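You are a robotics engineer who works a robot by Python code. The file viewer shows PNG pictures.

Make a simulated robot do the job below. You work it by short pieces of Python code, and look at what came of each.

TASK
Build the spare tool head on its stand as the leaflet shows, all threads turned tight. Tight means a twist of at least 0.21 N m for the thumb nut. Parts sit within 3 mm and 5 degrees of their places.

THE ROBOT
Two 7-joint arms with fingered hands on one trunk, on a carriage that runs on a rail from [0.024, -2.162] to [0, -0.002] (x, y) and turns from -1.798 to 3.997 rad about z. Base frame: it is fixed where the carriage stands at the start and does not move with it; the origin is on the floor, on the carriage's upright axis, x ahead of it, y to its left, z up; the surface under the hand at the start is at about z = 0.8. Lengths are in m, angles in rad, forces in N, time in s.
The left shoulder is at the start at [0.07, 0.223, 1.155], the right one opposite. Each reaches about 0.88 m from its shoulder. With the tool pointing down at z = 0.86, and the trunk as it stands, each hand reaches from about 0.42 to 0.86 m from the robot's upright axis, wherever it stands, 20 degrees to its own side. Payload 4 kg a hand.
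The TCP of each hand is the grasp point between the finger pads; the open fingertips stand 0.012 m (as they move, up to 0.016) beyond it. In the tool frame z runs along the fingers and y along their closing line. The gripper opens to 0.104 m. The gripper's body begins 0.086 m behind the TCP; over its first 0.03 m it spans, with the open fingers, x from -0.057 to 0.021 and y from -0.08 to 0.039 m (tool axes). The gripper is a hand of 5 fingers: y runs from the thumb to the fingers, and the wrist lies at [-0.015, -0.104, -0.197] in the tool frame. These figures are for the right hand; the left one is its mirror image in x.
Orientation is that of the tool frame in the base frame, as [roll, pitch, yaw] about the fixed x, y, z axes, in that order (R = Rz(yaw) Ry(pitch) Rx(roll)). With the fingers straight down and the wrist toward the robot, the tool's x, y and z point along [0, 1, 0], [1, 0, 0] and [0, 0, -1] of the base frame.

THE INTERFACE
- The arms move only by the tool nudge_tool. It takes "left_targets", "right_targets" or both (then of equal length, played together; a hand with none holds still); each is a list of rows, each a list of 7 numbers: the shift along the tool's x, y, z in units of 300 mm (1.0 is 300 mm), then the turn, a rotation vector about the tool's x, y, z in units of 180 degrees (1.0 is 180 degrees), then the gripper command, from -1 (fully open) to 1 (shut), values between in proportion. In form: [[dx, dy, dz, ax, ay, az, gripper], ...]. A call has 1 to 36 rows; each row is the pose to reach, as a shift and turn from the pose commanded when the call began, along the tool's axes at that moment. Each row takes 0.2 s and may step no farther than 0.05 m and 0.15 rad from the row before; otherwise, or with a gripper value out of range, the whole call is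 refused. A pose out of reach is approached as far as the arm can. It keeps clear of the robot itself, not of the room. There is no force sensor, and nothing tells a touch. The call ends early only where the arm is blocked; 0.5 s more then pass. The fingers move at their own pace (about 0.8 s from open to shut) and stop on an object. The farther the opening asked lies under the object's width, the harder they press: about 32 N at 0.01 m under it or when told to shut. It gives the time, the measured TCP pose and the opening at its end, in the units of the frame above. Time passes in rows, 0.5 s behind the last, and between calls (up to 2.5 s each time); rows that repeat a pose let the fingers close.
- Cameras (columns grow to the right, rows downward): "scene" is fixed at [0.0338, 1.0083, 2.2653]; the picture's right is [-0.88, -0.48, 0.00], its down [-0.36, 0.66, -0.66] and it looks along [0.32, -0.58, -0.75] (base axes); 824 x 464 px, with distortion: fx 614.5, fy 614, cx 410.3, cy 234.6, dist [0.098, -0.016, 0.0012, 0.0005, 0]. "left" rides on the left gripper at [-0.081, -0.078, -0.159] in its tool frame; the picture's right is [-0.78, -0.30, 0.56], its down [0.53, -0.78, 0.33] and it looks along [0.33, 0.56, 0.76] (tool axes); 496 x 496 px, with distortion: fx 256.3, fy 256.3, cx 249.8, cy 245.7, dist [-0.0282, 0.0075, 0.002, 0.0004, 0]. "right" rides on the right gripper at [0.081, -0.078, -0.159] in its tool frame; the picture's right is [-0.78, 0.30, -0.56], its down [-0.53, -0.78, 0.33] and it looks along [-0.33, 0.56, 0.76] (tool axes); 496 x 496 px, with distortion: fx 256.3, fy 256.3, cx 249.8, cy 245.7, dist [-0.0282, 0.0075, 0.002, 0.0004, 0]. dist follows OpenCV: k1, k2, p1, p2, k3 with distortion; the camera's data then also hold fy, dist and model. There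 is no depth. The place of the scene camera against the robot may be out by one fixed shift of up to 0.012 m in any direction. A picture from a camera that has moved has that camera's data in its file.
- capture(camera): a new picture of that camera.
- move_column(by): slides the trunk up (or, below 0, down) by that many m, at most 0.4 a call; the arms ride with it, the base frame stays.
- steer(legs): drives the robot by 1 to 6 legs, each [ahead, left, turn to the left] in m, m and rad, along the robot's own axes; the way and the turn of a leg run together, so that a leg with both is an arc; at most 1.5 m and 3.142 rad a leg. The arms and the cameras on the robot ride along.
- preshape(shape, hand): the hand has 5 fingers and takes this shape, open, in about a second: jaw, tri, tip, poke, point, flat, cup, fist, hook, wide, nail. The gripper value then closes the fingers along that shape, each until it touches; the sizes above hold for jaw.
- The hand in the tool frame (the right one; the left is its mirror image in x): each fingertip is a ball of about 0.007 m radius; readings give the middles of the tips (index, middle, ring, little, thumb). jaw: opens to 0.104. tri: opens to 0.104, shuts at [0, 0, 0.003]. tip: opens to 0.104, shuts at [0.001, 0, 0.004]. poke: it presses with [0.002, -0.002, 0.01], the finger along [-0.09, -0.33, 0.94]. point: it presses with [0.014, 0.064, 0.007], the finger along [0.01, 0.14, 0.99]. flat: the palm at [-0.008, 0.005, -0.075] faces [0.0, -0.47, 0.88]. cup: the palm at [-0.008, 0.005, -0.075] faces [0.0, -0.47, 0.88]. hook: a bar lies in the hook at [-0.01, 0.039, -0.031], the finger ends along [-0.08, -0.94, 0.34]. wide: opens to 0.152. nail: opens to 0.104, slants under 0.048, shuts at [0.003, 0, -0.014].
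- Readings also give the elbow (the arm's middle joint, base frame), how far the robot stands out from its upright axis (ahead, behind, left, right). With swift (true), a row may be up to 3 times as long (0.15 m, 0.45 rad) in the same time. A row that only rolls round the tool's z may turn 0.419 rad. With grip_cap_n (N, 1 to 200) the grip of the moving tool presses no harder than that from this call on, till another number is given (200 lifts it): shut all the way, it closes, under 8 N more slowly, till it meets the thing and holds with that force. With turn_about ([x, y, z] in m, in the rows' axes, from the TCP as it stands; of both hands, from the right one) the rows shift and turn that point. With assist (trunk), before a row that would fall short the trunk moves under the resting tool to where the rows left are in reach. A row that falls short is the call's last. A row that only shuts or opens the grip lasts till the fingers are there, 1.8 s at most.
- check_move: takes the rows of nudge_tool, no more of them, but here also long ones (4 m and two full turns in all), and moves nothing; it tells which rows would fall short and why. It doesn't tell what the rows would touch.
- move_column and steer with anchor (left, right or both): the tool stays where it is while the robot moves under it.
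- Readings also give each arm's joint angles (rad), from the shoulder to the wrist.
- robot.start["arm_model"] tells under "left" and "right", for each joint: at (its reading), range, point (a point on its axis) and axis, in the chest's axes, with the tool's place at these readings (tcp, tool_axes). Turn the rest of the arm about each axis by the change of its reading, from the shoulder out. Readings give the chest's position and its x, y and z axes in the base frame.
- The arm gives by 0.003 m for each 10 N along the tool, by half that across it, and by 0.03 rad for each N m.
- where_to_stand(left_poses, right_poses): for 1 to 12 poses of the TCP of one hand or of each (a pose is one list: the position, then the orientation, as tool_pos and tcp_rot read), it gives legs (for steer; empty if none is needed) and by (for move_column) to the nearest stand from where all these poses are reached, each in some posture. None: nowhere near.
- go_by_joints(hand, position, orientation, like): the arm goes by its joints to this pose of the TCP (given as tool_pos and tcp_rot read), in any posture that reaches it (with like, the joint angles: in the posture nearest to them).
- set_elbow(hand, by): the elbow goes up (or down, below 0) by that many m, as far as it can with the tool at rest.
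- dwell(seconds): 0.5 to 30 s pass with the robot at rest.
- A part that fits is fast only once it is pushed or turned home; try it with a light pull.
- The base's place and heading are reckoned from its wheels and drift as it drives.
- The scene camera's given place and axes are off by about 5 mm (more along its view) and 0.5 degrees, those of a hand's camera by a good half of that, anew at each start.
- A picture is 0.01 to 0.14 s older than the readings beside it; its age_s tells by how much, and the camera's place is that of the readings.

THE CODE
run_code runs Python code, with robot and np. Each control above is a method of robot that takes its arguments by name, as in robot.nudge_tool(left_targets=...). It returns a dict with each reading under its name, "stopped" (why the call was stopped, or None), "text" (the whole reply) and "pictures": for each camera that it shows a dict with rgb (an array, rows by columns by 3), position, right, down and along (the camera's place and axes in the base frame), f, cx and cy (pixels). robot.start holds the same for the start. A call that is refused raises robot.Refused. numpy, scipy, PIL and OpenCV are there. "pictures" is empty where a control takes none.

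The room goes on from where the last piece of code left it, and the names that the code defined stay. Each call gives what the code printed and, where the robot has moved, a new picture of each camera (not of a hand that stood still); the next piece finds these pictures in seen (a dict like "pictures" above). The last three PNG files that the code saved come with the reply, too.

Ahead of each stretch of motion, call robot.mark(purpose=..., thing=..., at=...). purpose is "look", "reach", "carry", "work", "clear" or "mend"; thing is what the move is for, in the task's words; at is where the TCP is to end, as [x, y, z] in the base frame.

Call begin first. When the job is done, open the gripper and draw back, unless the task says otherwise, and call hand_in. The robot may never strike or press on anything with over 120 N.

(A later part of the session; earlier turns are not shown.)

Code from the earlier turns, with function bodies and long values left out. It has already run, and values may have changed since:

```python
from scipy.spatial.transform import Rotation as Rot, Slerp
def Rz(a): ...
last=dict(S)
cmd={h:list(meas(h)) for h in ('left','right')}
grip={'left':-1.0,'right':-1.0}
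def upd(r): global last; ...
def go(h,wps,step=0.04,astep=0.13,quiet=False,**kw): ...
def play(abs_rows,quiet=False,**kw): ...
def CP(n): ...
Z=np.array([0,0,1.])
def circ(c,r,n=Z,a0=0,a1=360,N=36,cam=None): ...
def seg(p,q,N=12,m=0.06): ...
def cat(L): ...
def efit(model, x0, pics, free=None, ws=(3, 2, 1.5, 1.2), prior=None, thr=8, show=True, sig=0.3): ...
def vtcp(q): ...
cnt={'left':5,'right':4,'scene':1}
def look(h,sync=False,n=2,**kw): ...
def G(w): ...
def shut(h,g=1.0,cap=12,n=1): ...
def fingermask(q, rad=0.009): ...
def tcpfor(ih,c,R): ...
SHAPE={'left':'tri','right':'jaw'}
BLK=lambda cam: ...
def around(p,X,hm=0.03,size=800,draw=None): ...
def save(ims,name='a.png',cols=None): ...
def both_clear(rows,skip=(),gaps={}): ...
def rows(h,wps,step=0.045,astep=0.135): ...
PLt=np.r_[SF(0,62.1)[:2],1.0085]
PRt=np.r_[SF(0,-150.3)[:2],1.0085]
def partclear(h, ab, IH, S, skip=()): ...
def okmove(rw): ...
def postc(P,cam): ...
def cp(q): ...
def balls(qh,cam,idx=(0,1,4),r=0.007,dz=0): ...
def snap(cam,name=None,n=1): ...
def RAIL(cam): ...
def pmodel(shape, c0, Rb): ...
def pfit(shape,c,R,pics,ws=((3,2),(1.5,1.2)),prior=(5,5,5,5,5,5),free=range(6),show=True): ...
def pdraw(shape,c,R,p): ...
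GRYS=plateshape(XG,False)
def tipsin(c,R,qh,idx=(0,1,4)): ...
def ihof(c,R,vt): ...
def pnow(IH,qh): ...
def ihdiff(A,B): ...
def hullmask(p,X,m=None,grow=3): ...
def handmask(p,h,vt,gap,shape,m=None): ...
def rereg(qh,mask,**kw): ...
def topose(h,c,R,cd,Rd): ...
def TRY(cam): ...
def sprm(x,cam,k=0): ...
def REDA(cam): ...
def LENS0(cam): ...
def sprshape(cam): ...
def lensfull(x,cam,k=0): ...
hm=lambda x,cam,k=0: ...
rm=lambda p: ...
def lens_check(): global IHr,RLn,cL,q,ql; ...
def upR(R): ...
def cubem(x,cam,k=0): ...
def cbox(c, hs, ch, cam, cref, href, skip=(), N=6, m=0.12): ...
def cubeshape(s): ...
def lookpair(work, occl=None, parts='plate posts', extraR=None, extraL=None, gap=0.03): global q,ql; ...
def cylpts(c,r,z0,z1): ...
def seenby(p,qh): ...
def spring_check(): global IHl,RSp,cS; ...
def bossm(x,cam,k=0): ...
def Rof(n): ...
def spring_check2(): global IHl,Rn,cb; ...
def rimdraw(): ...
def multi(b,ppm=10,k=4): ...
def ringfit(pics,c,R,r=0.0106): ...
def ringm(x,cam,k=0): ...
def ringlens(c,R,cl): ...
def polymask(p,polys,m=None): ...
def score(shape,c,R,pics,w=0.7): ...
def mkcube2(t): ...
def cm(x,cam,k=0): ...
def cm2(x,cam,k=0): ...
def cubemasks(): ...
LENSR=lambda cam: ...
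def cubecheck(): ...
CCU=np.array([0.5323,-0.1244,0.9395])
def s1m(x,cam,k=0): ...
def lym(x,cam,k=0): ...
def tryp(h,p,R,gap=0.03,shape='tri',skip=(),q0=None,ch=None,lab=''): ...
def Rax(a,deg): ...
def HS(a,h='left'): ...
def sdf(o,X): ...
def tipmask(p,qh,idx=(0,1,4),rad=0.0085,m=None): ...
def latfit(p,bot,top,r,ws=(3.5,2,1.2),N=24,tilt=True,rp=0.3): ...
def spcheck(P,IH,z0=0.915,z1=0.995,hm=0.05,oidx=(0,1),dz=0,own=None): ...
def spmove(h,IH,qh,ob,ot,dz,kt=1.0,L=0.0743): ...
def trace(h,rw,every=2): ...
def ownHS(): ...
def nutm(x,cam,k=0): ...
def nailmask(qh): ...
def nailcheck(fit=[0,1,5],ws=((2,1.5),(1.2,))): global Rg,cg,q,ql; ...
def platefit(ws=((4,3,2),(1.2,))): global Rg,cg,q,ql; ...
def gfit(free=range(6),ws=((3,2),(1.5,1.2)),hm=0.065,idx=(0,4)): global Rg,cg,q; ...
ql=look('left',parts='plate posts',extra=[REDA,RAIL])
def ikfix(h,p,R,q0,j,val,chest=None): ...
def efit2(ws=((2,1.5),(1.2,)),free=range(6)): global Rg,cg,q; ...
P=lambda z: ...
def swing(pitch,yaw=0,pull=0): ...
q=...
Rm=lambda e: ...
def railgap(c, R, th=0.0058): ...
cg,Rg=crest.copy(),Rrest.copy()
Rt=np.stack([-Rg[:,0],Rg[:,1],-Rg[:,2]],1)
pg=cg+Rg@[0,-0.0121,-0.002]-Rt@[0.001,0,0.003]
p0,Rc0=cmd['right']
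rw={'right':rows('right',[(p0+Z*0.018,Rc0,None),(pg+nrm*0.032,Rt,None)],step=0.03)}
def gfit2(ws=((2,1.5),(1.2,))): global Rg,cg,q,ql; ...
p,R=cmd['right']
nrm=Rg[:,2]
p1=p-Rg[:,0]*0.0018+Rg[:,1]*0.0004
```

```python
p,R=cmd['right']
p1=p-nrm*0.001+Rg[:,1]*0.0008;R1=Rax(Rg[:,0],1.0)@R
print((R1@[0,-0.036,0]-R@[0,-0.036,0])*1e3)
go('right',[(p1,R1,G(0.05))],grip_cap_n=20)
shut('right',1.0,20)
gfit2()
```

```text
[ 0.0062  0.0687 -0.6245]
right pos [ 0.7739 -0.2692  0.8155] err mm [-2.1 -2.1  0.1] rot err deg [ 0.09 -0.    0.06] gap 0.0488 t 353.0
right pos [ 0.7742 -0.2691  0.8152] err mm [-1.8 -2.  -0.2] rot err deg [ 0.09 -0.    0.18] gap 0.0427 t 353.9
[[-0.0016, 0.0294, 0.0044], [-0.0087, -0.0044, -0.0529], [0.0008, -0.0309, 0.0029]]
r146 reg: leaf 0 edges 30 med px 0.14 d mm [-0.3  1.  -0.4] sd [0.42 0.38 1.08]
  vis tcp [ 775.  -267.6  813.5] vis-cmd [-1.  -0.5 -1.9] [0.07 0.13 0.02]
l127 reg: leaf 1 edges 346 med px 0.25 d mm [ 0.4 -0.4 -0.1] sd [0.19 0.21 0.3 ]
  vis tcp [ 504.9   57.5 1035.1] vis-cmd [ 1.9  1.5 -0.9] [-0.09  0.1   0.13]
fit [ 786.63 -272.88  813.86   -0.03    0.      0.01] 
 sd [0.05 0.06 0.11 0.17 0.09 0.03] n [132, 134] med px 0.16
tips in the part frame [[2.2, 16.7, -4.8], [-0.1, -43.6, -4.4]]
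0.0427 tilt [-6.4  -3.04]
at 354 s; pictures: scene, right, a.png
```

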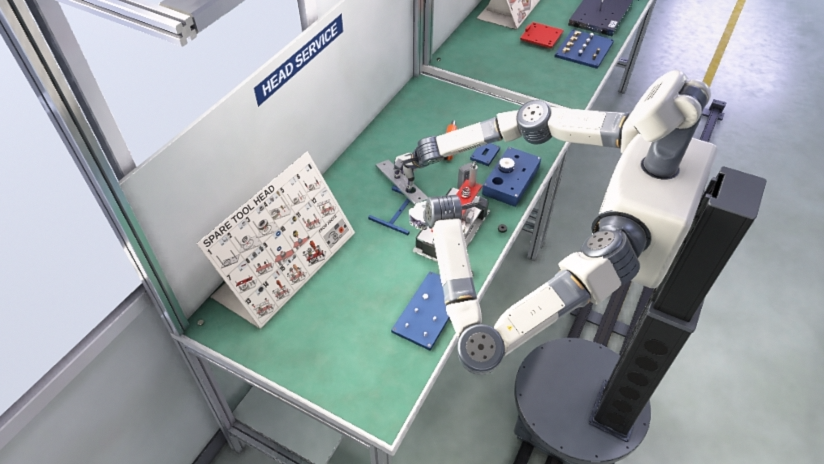

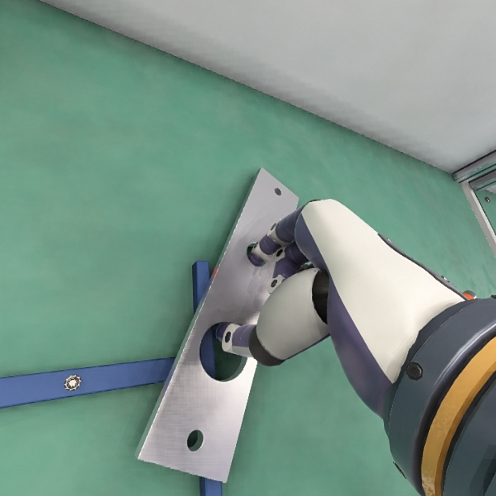

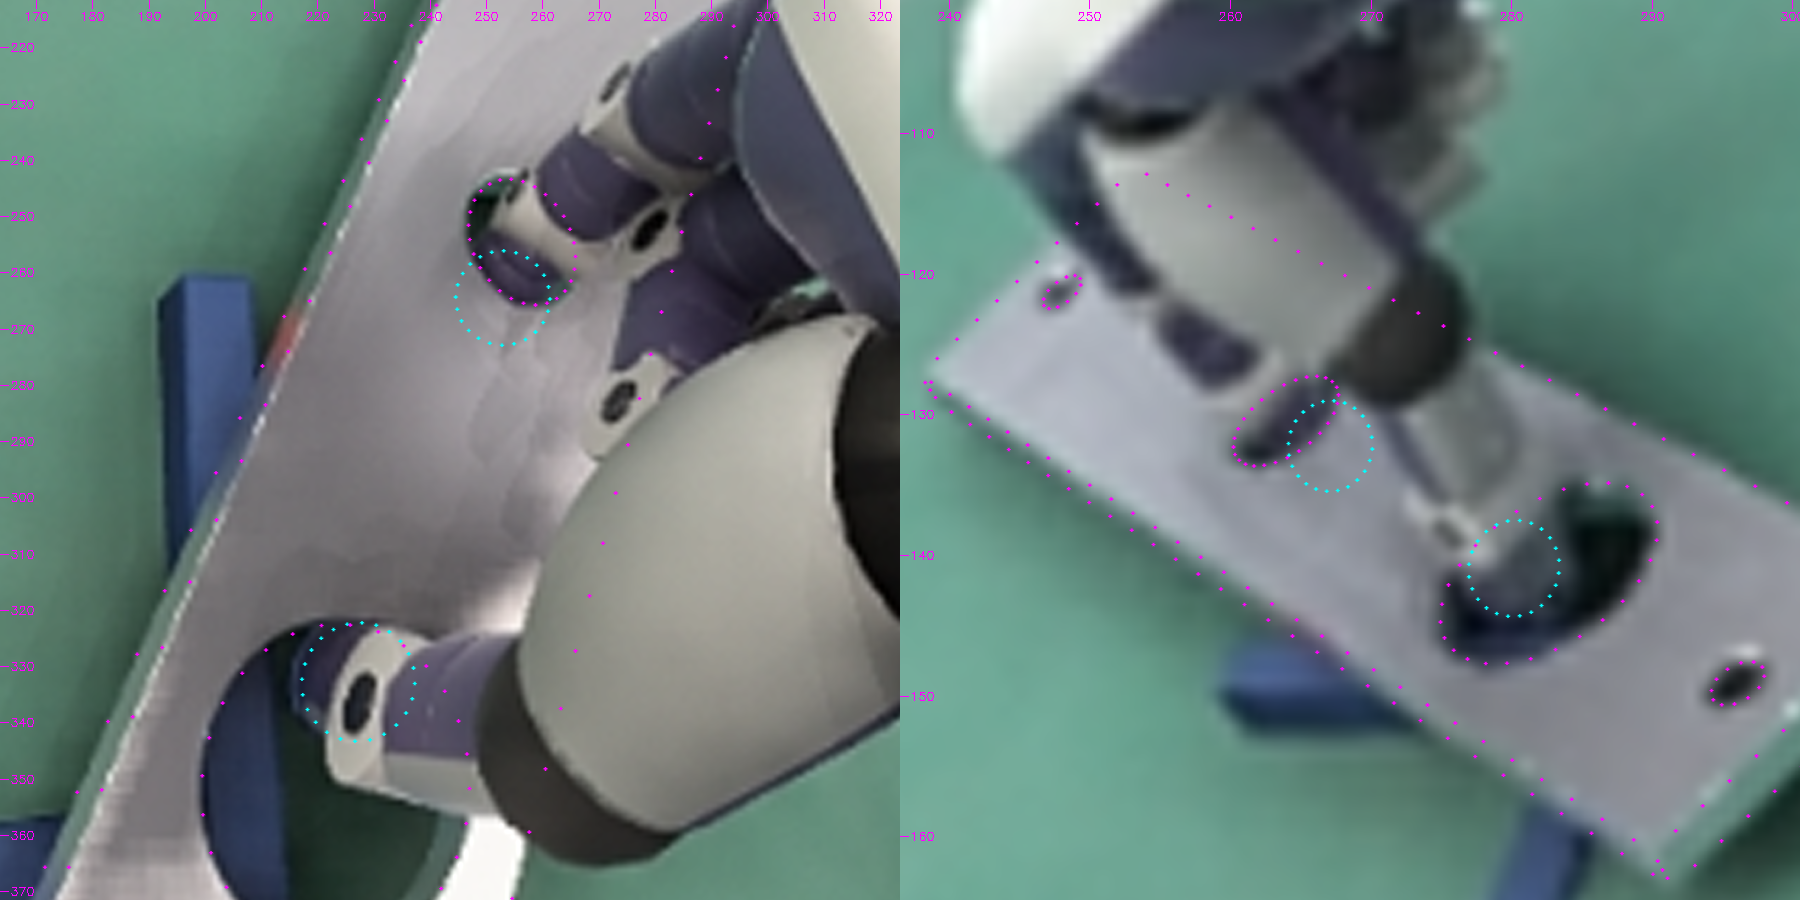

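```python
IHg=ihof(cg,Rg,q['vt'])
p,R=cmd['right'];cd=cg+Z*0.032;Rd=upR(upR(Rg))
p2,R2=topose('right',cg,Rg,cd,Rd)
rw={'right':rows('right',[(p+Z*0.008,R,None,0.004),(p2,R2,None,0.008)])}
both_clear(rw,skip=('table','railR'),gaps={'right':0.045})
robot.mark(purpose='carry',thing='grey top plate',at=[0.533,-0.181,0.995])
play(rw)
cg,Rg=cd,Rd
gfit2(ws=((4,3),(2,1.5),(1.2,)));IH2=ihof(cg,Rg,q['vt']);ihdiff(IHg,IH2)
```

```text
rows {'right': 5} [(26.1, 'right', 'postR', 'forearm', 0), (37.6, 'right', 'silR', 'forearm', 0), (93.6, 'right', 'spring', 'forearm', 0), (96.9, 'right', 'red', 'wrist', 0), (107.1, 'right', 'cube', 'wrist', 4)] {'right': np.float64(0.0001)} {'right': [1.4, 0.0, -2.0, 0.6, 1.1, -0.9, 1.4]}
right pos [ 0.7757 -0.269   0.8451] err mm [-0.3 -2.1 -1.6] rot err deg [-0.29  0.13 -0.03] gap 0.0423 t 355.5
r147 reg: leaf 0 edges 53 med px 0.11 d mm [ 0.1  0.3 -0.4] sd [0.21 0.18 0.15]
  vis tcp [ 774.1 -267.4  844.9] vis-cmd [-1.9 -0.5 -1.8] [-0.19  0.04 -0.01]
l128 reg: leaf 1 edges 344 med px 0.25 d mm [ 0.3 -0.1 -0. ] sd [0.18 0.21 0.3 ]
  vis tcp [ 505.1   57.4 1035. ] vis-cmd [ 2.1  1.4 -1. ] [-0.09  0.12  0.12]
fit [ 786.75 -273.37  845.34    0.04   -0.01   -0.01] 
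 sd [0.04 0.05 0.08 0.19 0.09 0.03] n [136, 129] med px 0.18
tips in the part frame [[1.7, 15.6, -4.1], [0.1, -44.8, -4.4]]
0.0423 tilt [ 0.88 -0.47]
in-hand change mm [-0.3  1.2  0.6] deg [ 0.68 -0.7   0.72]
at 355 s; pictures: scene, right, a.png
```

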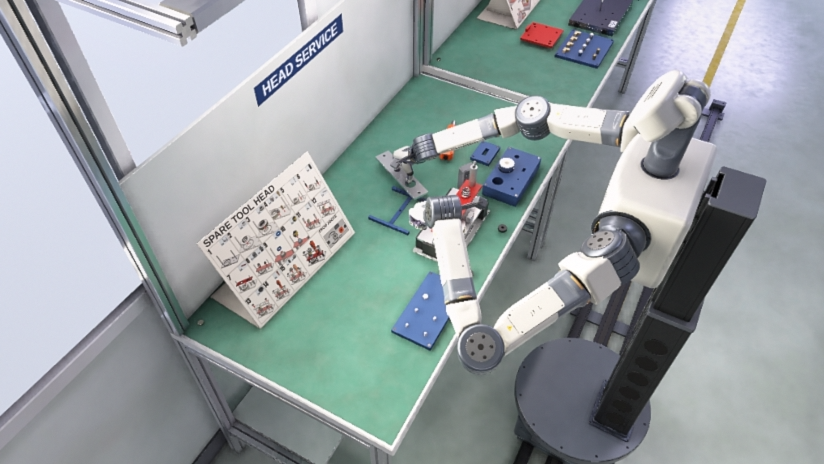

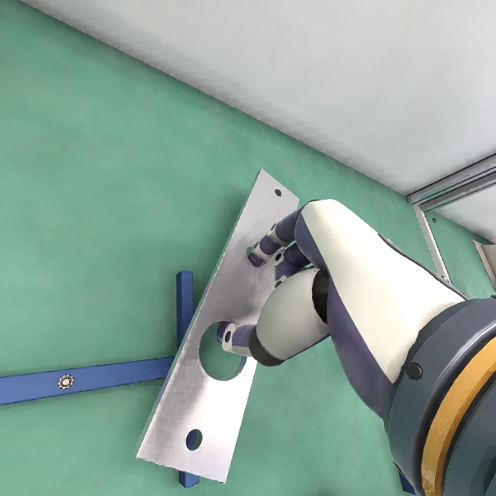

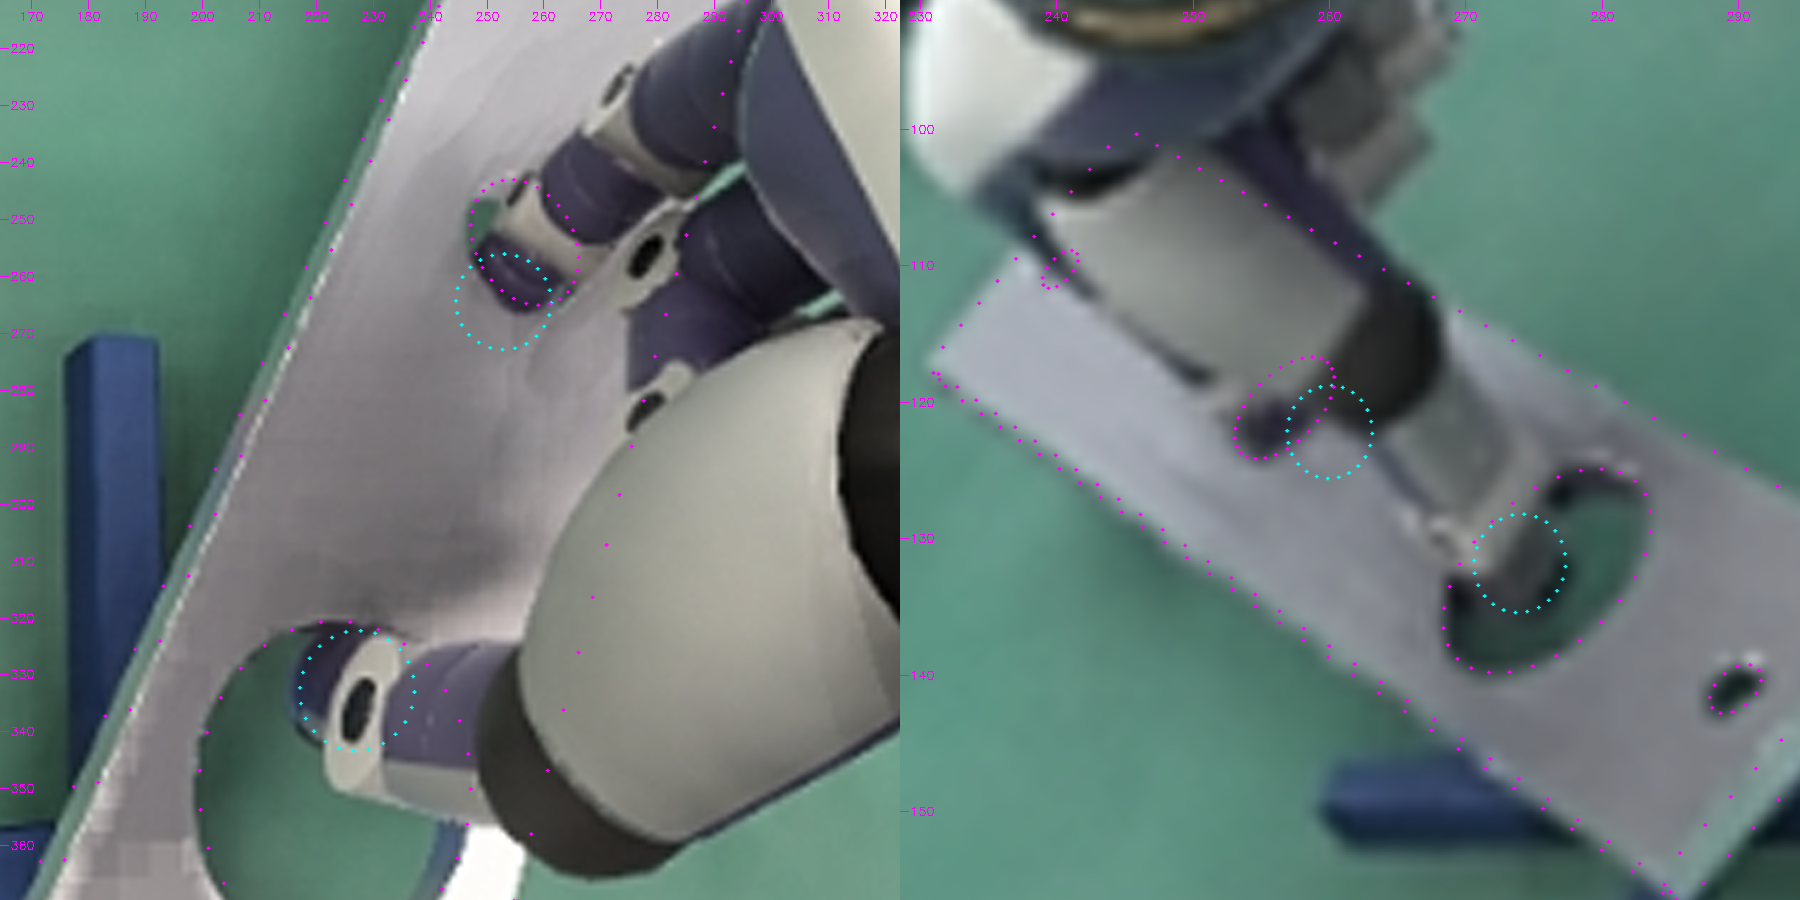

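```python
IHg=IH2
def gpose(c,yaw): return tcpfor(IHg,np.array(c),Rz(yaw))
y0=np.degrees(np.arctan2(Rg[1,0],Rg[0,0]));print(y0)
TH=0.0058
cfin=np.r_[(PLt[:2]+PRt[:2])/2,0.988+TH]
wps=[(*gpose([0.775,-0.268,0.92],y0+12),None),(*gpose([0.735,-0.25,1.005],y0+42),None),(*gpose([0.66,-0.215,1.045],y0+78),None),(*gpose([0.575,-0.18,1.045],-8),None),(*gpose(cfin+[0,0,0.037],0.52),None,0.025)]
rw={'right':rows('right',wps,step=0.035,astep=0.12)}
both_clear(rw,skip=('railR',),gaps={'right':0.045});okmove(rw);trace('right',rw['right'],4)
GS=np.array([[u_,v_,-0.003,0.004] for u_ in(-0.024,0,0.024) for v_ in np.linspace(-0.117,0.117,25)])
partclear('right',rw['right'],IHg,GS)
```

```text
-117.52140669863752
rows {'right': 21} [(37.7, 'right', 'cube', 'index', 20), (41.6, 'right', 'table', 'thumb', 0), (49.9, 'right', 'postR', 'forearm', 0), (54.1, 'right', 'silR', 'thumb', 20), (72.3, 'right', 'lenstop', 'index', 20), (91.3, 'right', 'spring', 'thumb', 19), (118.8, 'right', 'stand', 'thumb', 1)] {'right': np.float64(0.0002)} {'right': [1.6, 0.6, -1.6, 1.6, 2.0, -1.0, -0.7]}
every row is in reach
0 [ 1.47  0.12 -1.97  0.77  1.09 -0.96  1.37] 0.1
4 [ 1.64  0.34 -1.93  1.15  1.15 -0.89  1.12] 0.1
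8 [ 1.72  0.49 -1.85  1.33  1.38 -0.8   0.62] 0.1
12 [ 1.7   0.57 -1.74  1.42  1.66 -0.82  0.06] 0.1
16 [ 1.64  0.6  -1.61  1.49  1.89 -0.94 -0.42] 0.1
20 [ 1.58  0.61 -1.56  1.61  1.99 -1.04 -0.69] 0.0
right part clearance [(14.8, 'postL', 20), (14.8, 'postR', 20), (35.3, 'silL', 20), (35.3, 'silR', 20), (38.1, 'railR', 0)]
at 355 s; pictures: scene
```

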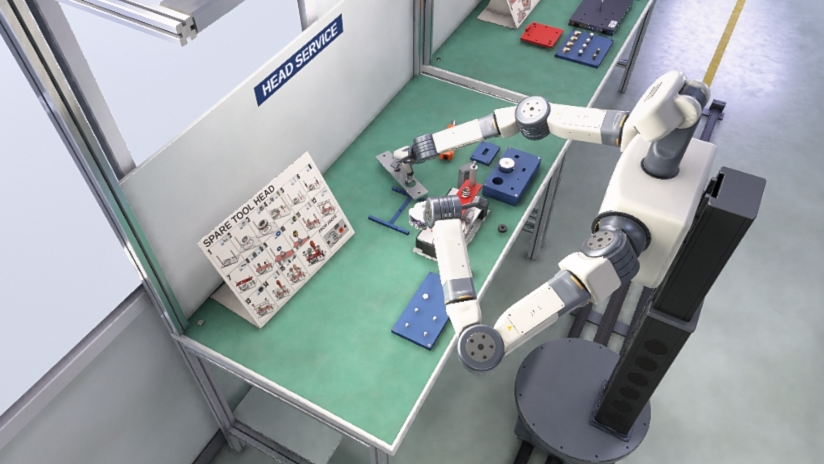

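```python
robot.mark(purpose='carry',thing='grey top plate',at=gpose(cfin,0.52)[0].tolist())
play(rw)
def gcheck(ws=((3,2),(1.5,1.2)),parts='plate posts',show=True):
    global q,ql,cg,Rg
    o={}
    for h in('right','left'):
        cnt[h]+=1;n_=h[0]+str(cnt[h]);snap(h,n_,3);a=CP(n_);a['name']=n_;a['vt']=vtcp(a);o[h]=a
    q,ql=o['right'],o['left'];c1,R1=pnow(IHg,q)
    big=lambda c,R:np.array([c+R@np.array([a*0.031,b*0.125,k]) for a in(-1,1) for b in(-1,1) for k in(0.003,-0.01)])
    q=rereg(q,hullmask(q,big(c1,R1),fingermask(cp(q))['mask']),parts=parts,extra=[BLK,RAIL,REDA],sr=0.1)
    ql=rereg(ql,handmask(ql,'right',q['vt'],0.05,SHAPE['right'],hullmask(ql,big(c1,R1),fingermask(cp(ql))['mask'])),parts=parts,extra=[REDA,RAIL,BLK],sr=0.1)
    a=cp(ql);a['mask']=handmask(ql,'right',q['vt'],0.05,SHAPE['right'],fingermask(cp(ql))['mask'])
    cg,Rg=pfit(GRYS,*pnow(IHg,q),[fingermask(cp(q)),a],ws=ws);c,R=cg,Rg
    for nm,sv,P_ in(('left',1,PLt),('right',-1,PRt)): print(nm,'hole bottom - post top',((c+R@np.array([0,sv*0.1062,-TH])-P_)*1e3).round(2))
    print('tilt',np.degrees(Rot.from_matrix(R@Rz(-0.52)).as_rotvec()).round(2));ihdiff(IHg,ihof(c,R,q['vt']));tipsin(c,R,q,(0,4))
    save([around(q,c+R@np.array([0,-0.1,-0.012]),0.04,660,draw=[pdraw(GRYS,c,R,q),(postc(PRt,q['position']),(0,255,255))]),around(ql,c+R@np.array([0,0.1,-0.012]),0.04,660,draw=[pdraw(GRYS,c,R,ql),(postc(PLt,ql['position']),(0,255,255))]),around(ql,c+R@np.array([0,-0.08,-0.015]),0.07,660,draw=[pdraw(GRYS,c,R,ql),(postc(PRt,ql['position']),(0,255,255))])],'a.png')
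gcheck()
```

```text
right pos [ 0.5317 -0.1836  1.0289] err mm [-1.9 -1.1 -1.3] rot err deg [-0.29  0.01  0.16] gap 0.0419 t 360.2
r148 reg: leaf 13 edges 145 med px 0.23 d mm [ 0.9  0.2 -0.4] sd [0.19 0.19 0.27]
  vis tcp [ 533.3 -184.5 1029. ] vis-cmd [-0.3 -2.  -1.3] [-0.21 -0.04  0.14]
l129 reg: leaf 1 edges 301 med px 0.22 d mm [ 0.9 -0.3 -1.2] sd [0.26 0.22 0.35]
  vis tcp [ 505.4   57.2 1033.6] vis-cmd [ 2.4  1.2 -2.4] [-0.14  0.12  0.03]
fit [ 532.96 -170.31 1028.96   -0.07    0.15   -0.  ] 
 sd [0.06 0.04 0.11 0.06 0.14 0.03] n [131, 115] med px 0.24
left hole bottom - post top [-2.15 -1.84 14.17]
right hole bottom - post top [ 2.36 -1.75 15.14]
tilt [-0.24 -1.05  1.22]
in-hand change mm [-0.4  0.2  0.5] deg [ 0.06 -0.98 -1.11]
tips in the part frame [[1.6, 15.3, -3.6], [0.7, -45.2, -3.7]]
at 360 s; pictures: scene, right, a.png
```

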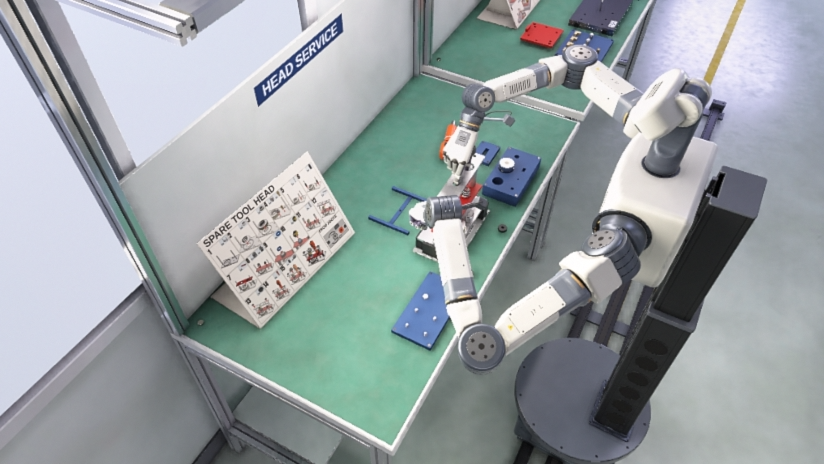

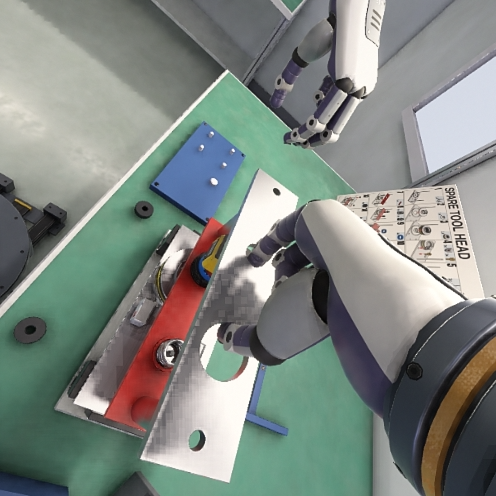

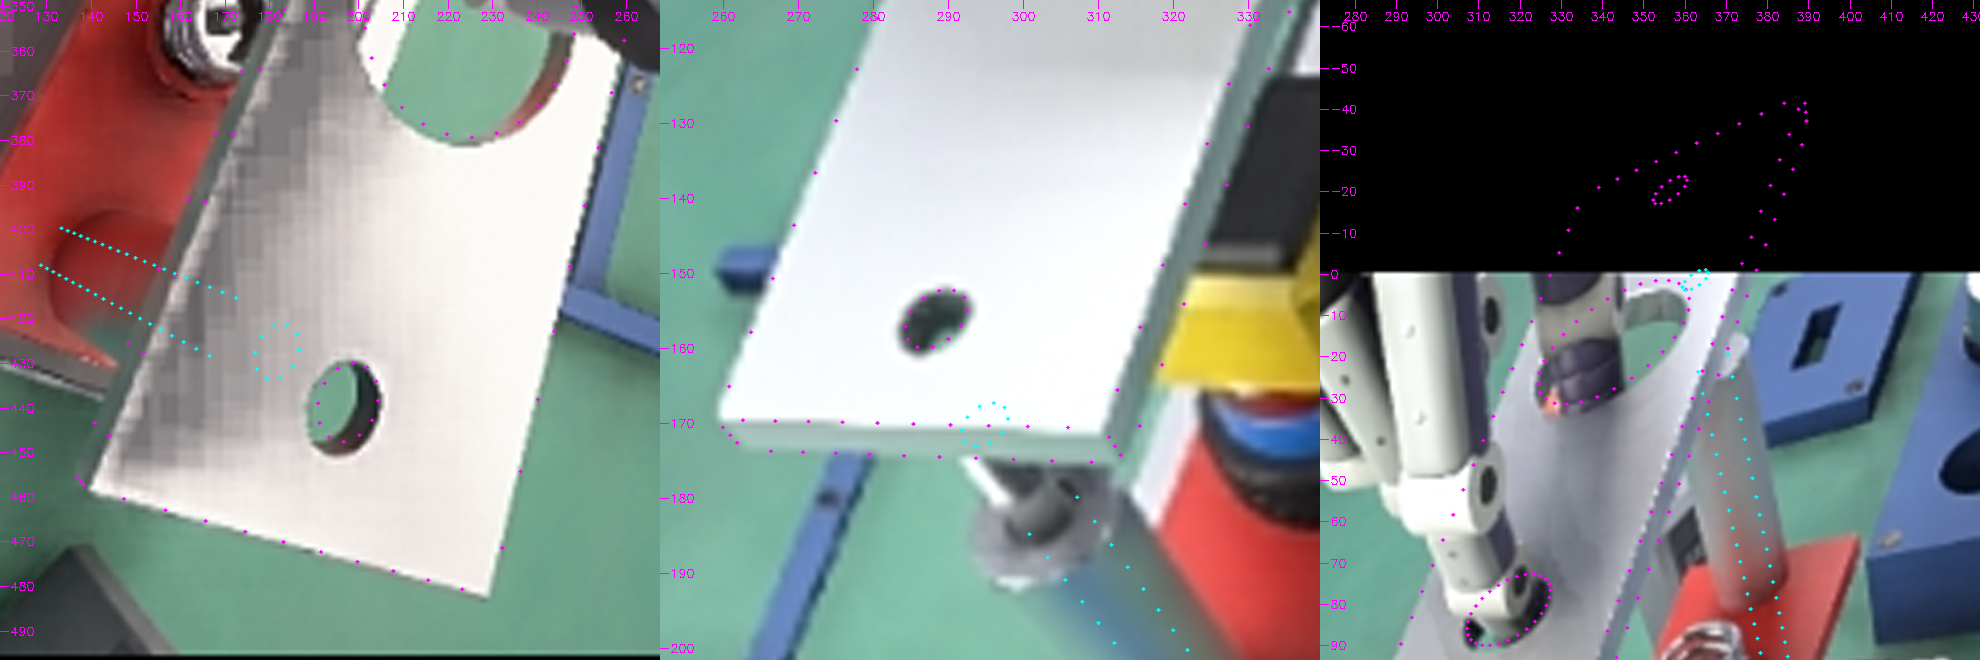

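```python
print([ (n_,c_.cell_contents) for n_,c_ in zip(GRYS.__code__.co_freevars,GRYS.__closure__)])
def gshape(d):
    hw,hl,T,vp,rp,vs,rs,vb,rb=np.array(d)/1e3
    def sh(cl):
        L=[];up=cl[2]>0;dn=cl[2]<-T
        for sx in(1,-1):
            a=sx*cl[0]>hw;b=sx*cl[1]>hl
            if up or a: L.append(seg([sx*hw,-hl,0],[sx*hw,hl,0],30,0.02))
            if dn or a: L.append(seg([sx*hw,-hl,-T],[sx*hw,hl,-T],30,0.02))
            if up or b: L.append(seg([-hw,sx*hl,0],[hw,sx*hl,0],10,0.08))
            if dn or b: L.append(seg([-hw,sx*hl,-T],[hw,sx*hl,-T],10,0.08))
        L+=[circ(np.array([0,sv*vp,0]),rp,Z,N=16) for sv in(1,-1)]+[circ(np.array([0,vs,0]),rs,Z,N=24),circ(np.array([0,vb,0]),rb,Z,N=28)]
        return L
    return sh
a=cp(ql);a['mask']=handmask(ql,'right',q['vt'],0.05,SHAPE['right'],fingermask(cp(ql))['mask'])
pics=[fingermask(cp(q)),a]
def mod(x,cam,k=0): return pmodel(gshape(x[6:]),cg,Rg)(x[:6],cam)
x0=np.r_[cg*1e3,0,0,0,27.1,120.5,5.8,106.2,4.4,24,9.9,-56.3,17.9]
x=efit(mod,x0,pics,ws=(3,2,1.5,1.2),prior=[3,3,3,2,2,2,1,2,1,2,1,2,1,2,1])
d_=lambda p:cat(mod(x,p['position']))[0]
save([around(q,cg+Rg@[0,-0.08,0],0.06,990,draw=[d_(q)]),around(ql,cg+Rg@[0,0.06,0],0.075,990,draw=[d_(ql)])],'a.png')
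```

```text
[('T', np.float64(0.00715)), ('boss', False), ('hl', np.float64(0.12051991069970226)), ('hw', np.float64(0.0271060050739863)), ('s', array([ 0.8156, -0.3329,  0.8058,  0.    ,  0.    , -0.0002,  0.1205,  0.0271,  0.0072,  0.004 ,  0.024 ,  0.0099, -0.0563,  0.0179,  0.    ,  0.    ]))]
fit [ 533.49 -170.49 1027.95    0.47   -0.05    0.18   27.2   120.68    7.33  106.84    4.76   23.87   10.69  -56.36   18.74] 
 sd [0.06 0.04 0.1  0.06 0.23 0.03 0.07 0.05 0.15 0.06 0.05 0.22 0.12 0.1  0.07] n [144, 119] med px 0.25
at 360 s; pictures: a.png
```

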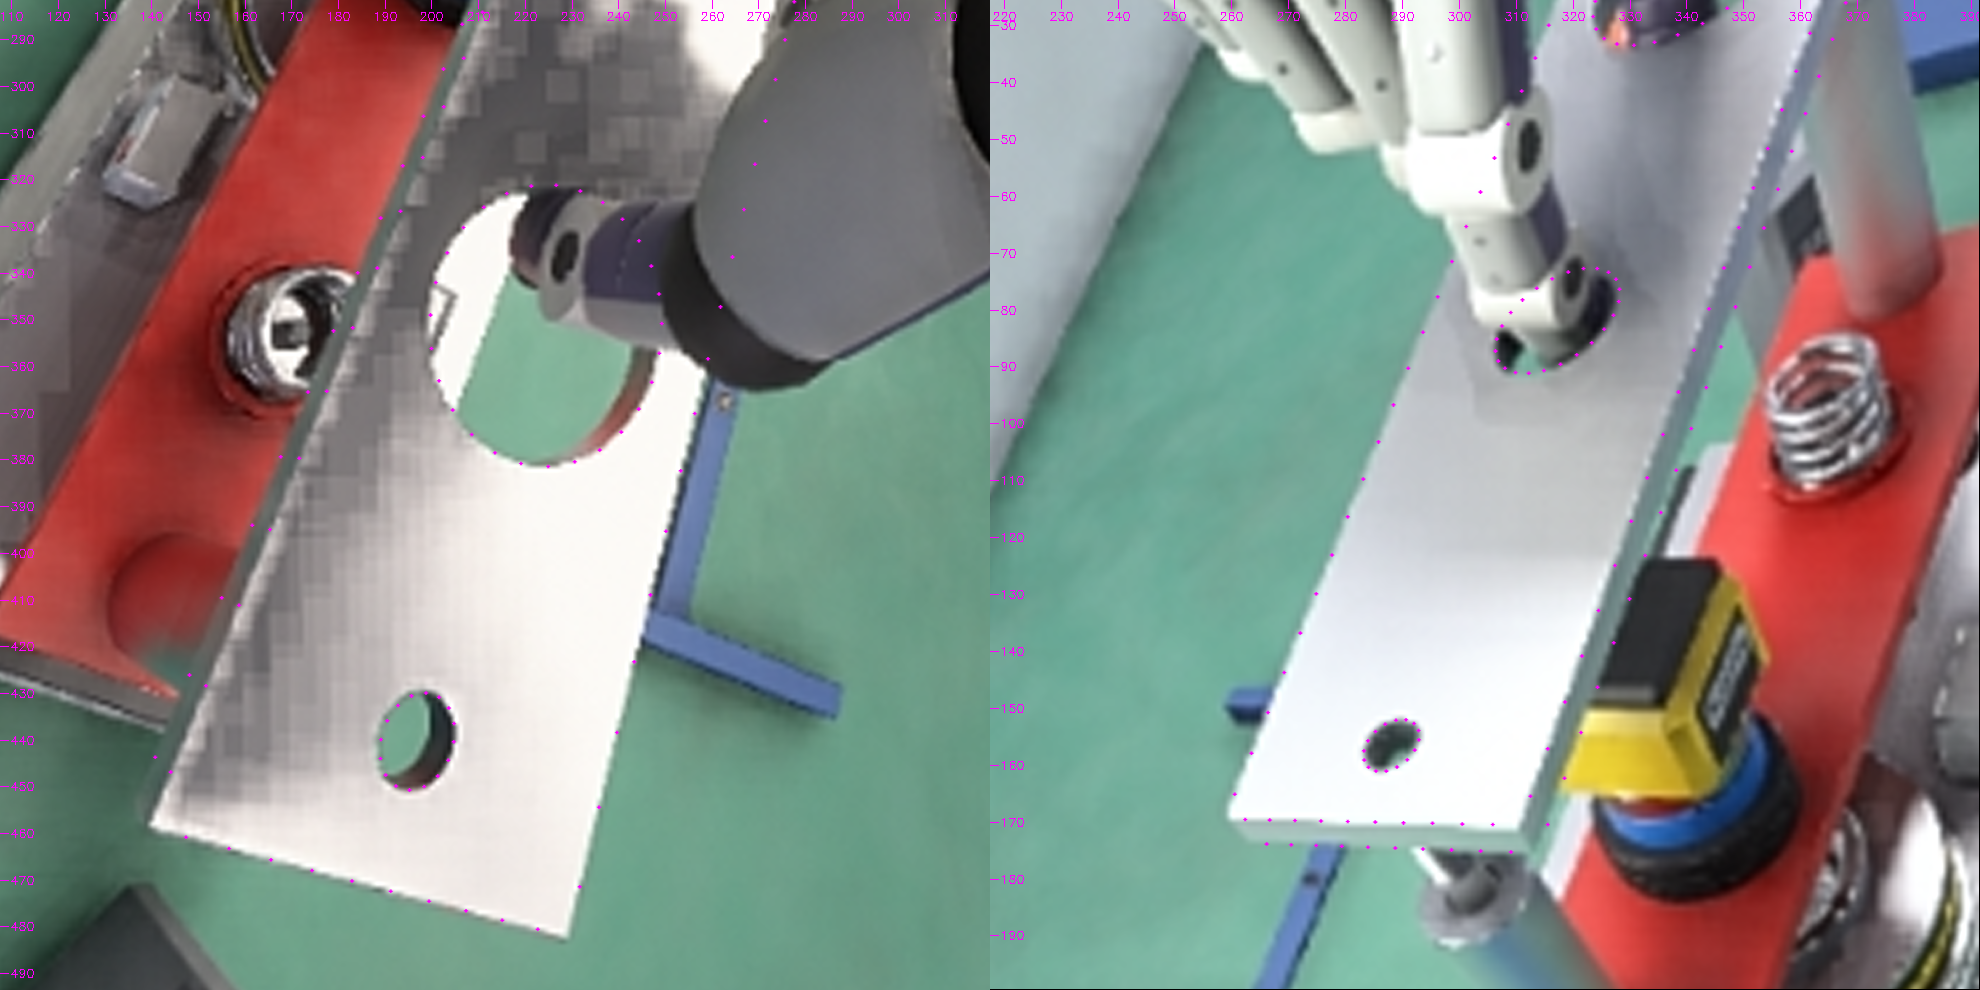

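```python
x0=x.copy();x0[9]=106.3
x=efit(mod,x0,pics,free=[i for i in range(15) if i!=9],ws=(2,1.5,1.2),prior=[3,3,3,2,2,2,1,2,1,2,1,2,1,2,1])
GRYS=gshape(x[6:]);TH=0.007
cg=x[:3]/1e3;Rg=Rot.from_rotvec(np.radians(x[3:6])).as_matrix()@Rg
IHg=ihof(cg,Rg,q['vt'])
for nm,sv,P_ in(('left',1,PLt),('right',-1,PRt)): print(nm,((cg+Rg@np.array([0,sv*0.1062,-TH])-P_)*1e3).round(2))
cd=np.r_[cfin[:2],1.0085+TH+0.003]
p,R=topose('right',cg,Rg,cd,Rz(0.52))
go('right',[(p,R,None,0.005)])
gcheck(ws=((2,1.5),(1.2,)))
```

```text
fit [ 533.49 -170.36 1027.96    0.48   -0.02    0.2    27.21  120.78    7.27  106.3     4.57   23.77   10.68  -56.52   18.73] 
 sd [0.06 0.04 0.1  0.06 0.24 0.03 0.07 0.05 0.15 0.   0.06 0.22 0.12 0.1  0.07] n [142, 119] med px 0.22
left [-1.97 -1.85 12.88]
right [ 3.28 -1.74 12.05]
right pos [ 0.533  -0.1819  1.0198] err mm [ 0.2 -1.3 -1. ] rot err deg [-0.23  0.19  0.02] gap 0.0419 t 360.9
r149 reg: leaf 19 edges 151 med px 0.23 d mm [ 1.8 -0.5  1.5] sd [0.18 0.19 0.28]
  vis tcp [ 534.3 -183.  1020.1] vis-cmd [ 1.5 -2.3 -0.7] [-0.11  0.23  0.02]
l130 reg: leaf 1 edges 312 med px 0.23 d mm [ 0.5 -0.4 -1.2] sd [0.21 0.23 0.34]
  vis tcp [ 505.5   57.2 1034. ] vis-cmd [ 2.5  1.2 -2. ] [-0.11  0.05  0.1 ]
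fit [ 534.88 -168.96 1018.46   -0.     -0.01    0.  ] 
 sd [0.04 0.03 0.07 0.04 0.13 0.03] n [143, 122] med px 0.2
left hole bottom - post top [ 1.82 -0.39  3.64]
right hole bottom - post top [ 2.06 -0.38  2.28]
tilt [ 0.37 -0.21  0.07]
in-hand change mm [-0.  -0.1  0.6] deg [-0.27 -0.47 -0.21]
tips in the part frame [[1.2, 15.5, -2.2], [-0.2, -45.1, -1.6]]
at 361 s; pictures: scene, right, a.png
```

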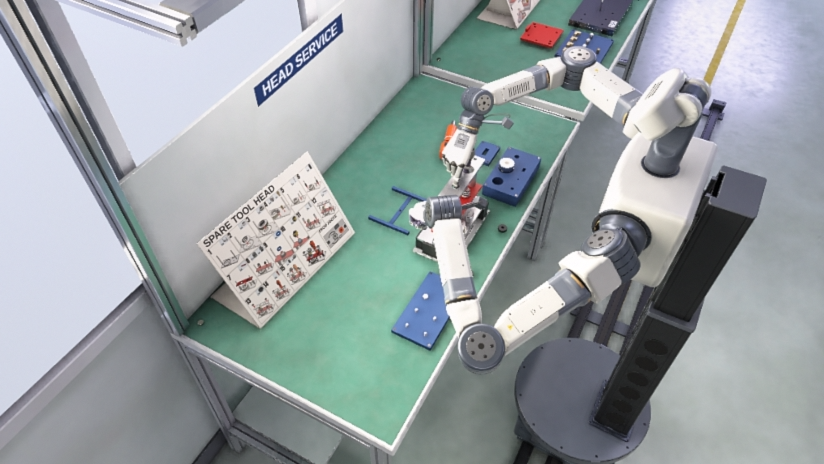

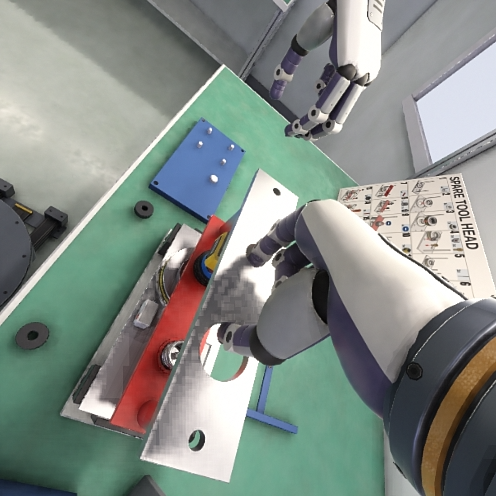

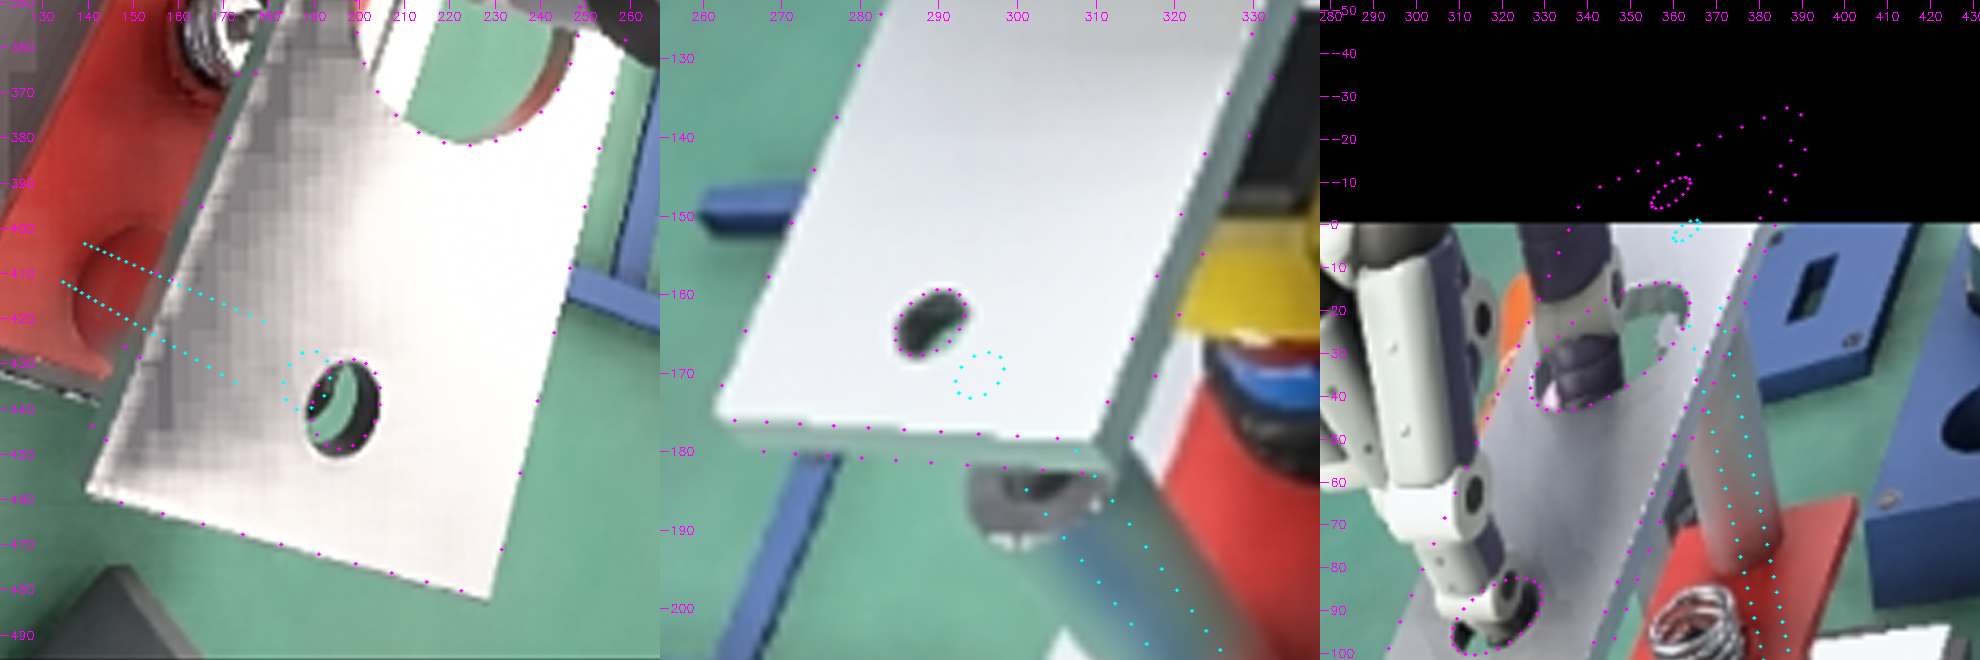

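```python
IHg=ihof(cg,Rg,q['vt'])
cd=np.r_[cfin[:2],1.0085+TH+0.0015]
p,R=topose('right',cg,Rg,cd,Rz(0.52))
go('right',[(p,R,None,0.005)])
gcheck(ws=((2,1.5),(1.2,)))
```

```text
right pos [ 0.5298 -0.182   1.0184] err mm [-1.1 -1.8 -1.1] rot err deg [ 0.14 -0.13  0.09] gap 0.0419 t 361.4
r150 reg: leaf 19 edges 140 med px 0.21 d mm [1.4 1.1 0.2] sd [0.17 0.2  0.3 ]
  vis tcp [ 532.2 -182.6 1018.3] vis-cmd [ 1.3 -2.3 -1.2] [ 0.2  -0.07  0.11]
l131 reg: leaf 1 edges 308 med px 0.22 d mm [ 0.5 -0.2 -1.2] sd [0.21 0.22 0.33]
  vis tcp [ 505.4   57.4 1034. ] vis-cmd [ 2.4  1.4 -2. ] [-0.14  0.04  0.1 ]
fit [ 532.64 -168.57 1016.78   -0.      0.01   -0.  ] 
 sd [0.04 0.03 0.07 0.04 0.13 0.03] n [145, 119] med px 0.2
left hole bottom - post top [-0.45 -0.01  1.76]
right hole bottom - post top [-0.14 -0.    0.79]
tilt [ 0.26 -0.21  0.09]
in-hand change mm [ 0.1 -0.  -0.2] deg [0.04 0.1  0.01]
tips in the part frame [[1.3, 15.5, -2.3], [-0.1, -45.0, -1.8]]
at 361 s; pictures: scene, a.png
```

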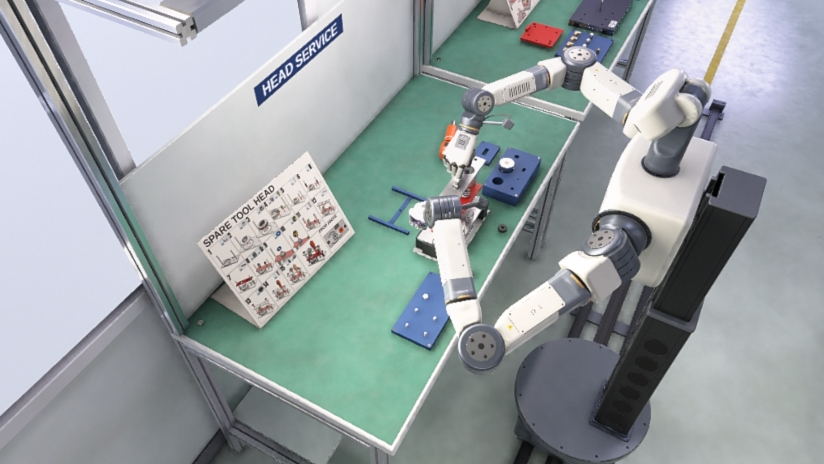

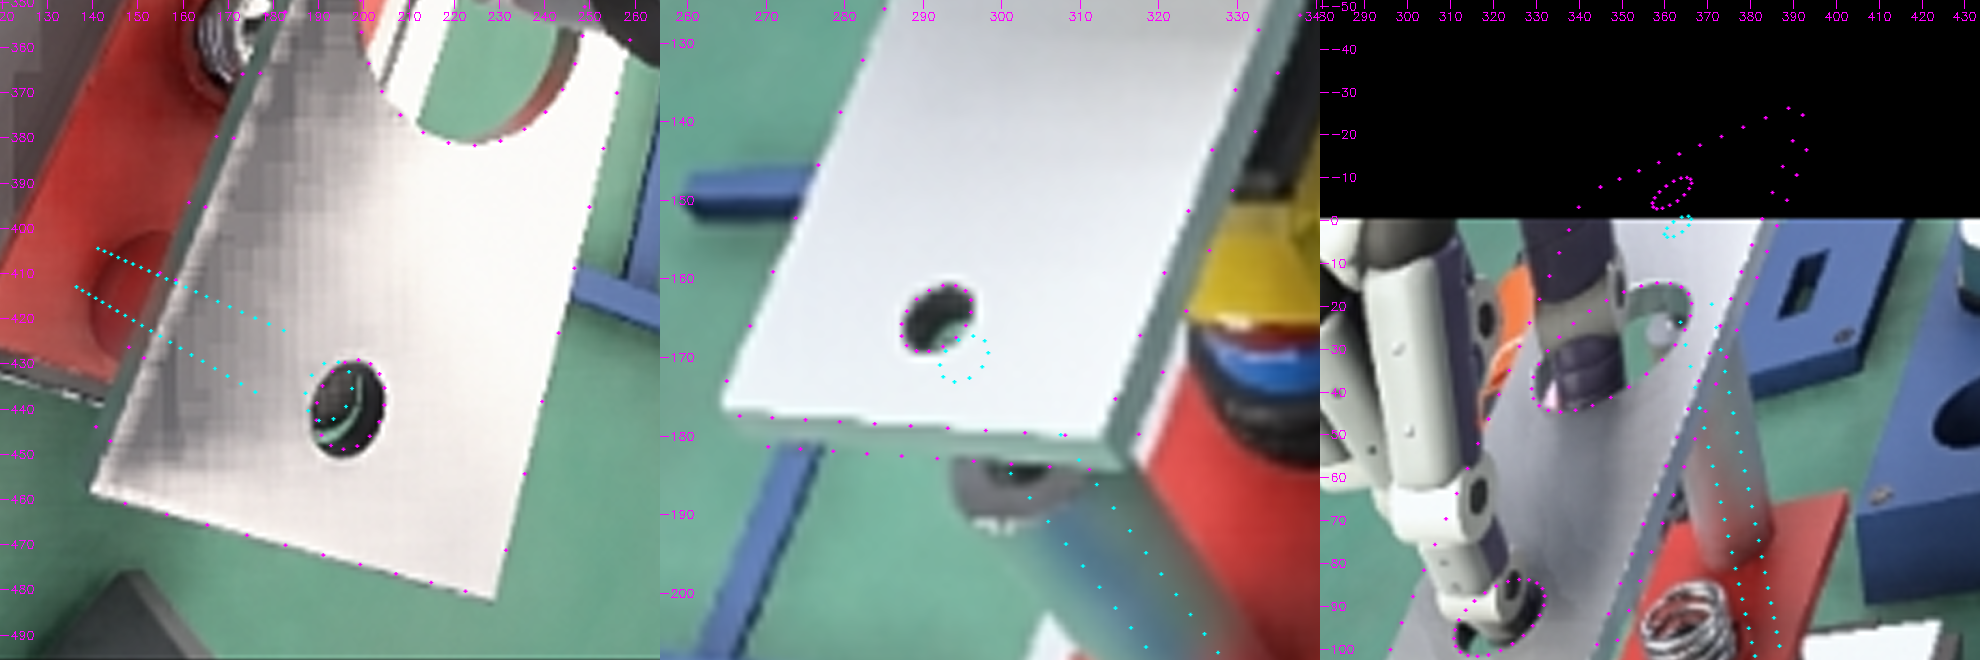

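```python
p,R=cmd['right']
go('right',[(p+[0.0002,0,-0.007],R,None,0.0025)])
gcheck(ws=((3,2),(1.2,)))
```

```text
right pos [ 0.5308 -0.1818  1.0123] err mm [-0.3 -1.6 -0.2] rot err deg [-0.55 -0.18 -0.12] gap 0.0426 t 362.5
r151 reg: leaf 22 edges 138 med px 0.24 d mm [ 2.5 -1.3 -0.3] sd [0.18 0.2  0.32]
  vis tcp [ 532.7 -182.6 1012.5] vis-cmd [ 1.6 -2.4  0. ] [-0.4  -0.09  0.03]
l132 reg: leaf 1 edges 299 med px 0.21 d mm [ 0.8 -0.5 -1.4] sd [0.22 0.22 0.35]
  vis tcp [ 505.4   57.2 1033.8] vis-cmd [ 2.4  1.2 -2.2] [-0.12  0.05  0.09]
fit [ 532.83 -168.17 1010.65    0.01   -0.      0.01] 
 sd [0.04 0.03 0.08 0.05 0.15 0.03] n [140, 118] med px 0.17
left hole bottom - post top [ 0.84 -0.01 -9.18]
right hole bottom - post top [-0.29  0.16 -0.49]
tilt [-2.32 -3.37 -0.23]
in-hand change mm [0.5 0.4 0.1] deg [ 2.01 -3.06  0.26]
tips in the part frame [[1.3, 15.1, -1.6], [-0.2, -44.7, -3.9]]
at 362 s; pictures: scene, right, a.png
```

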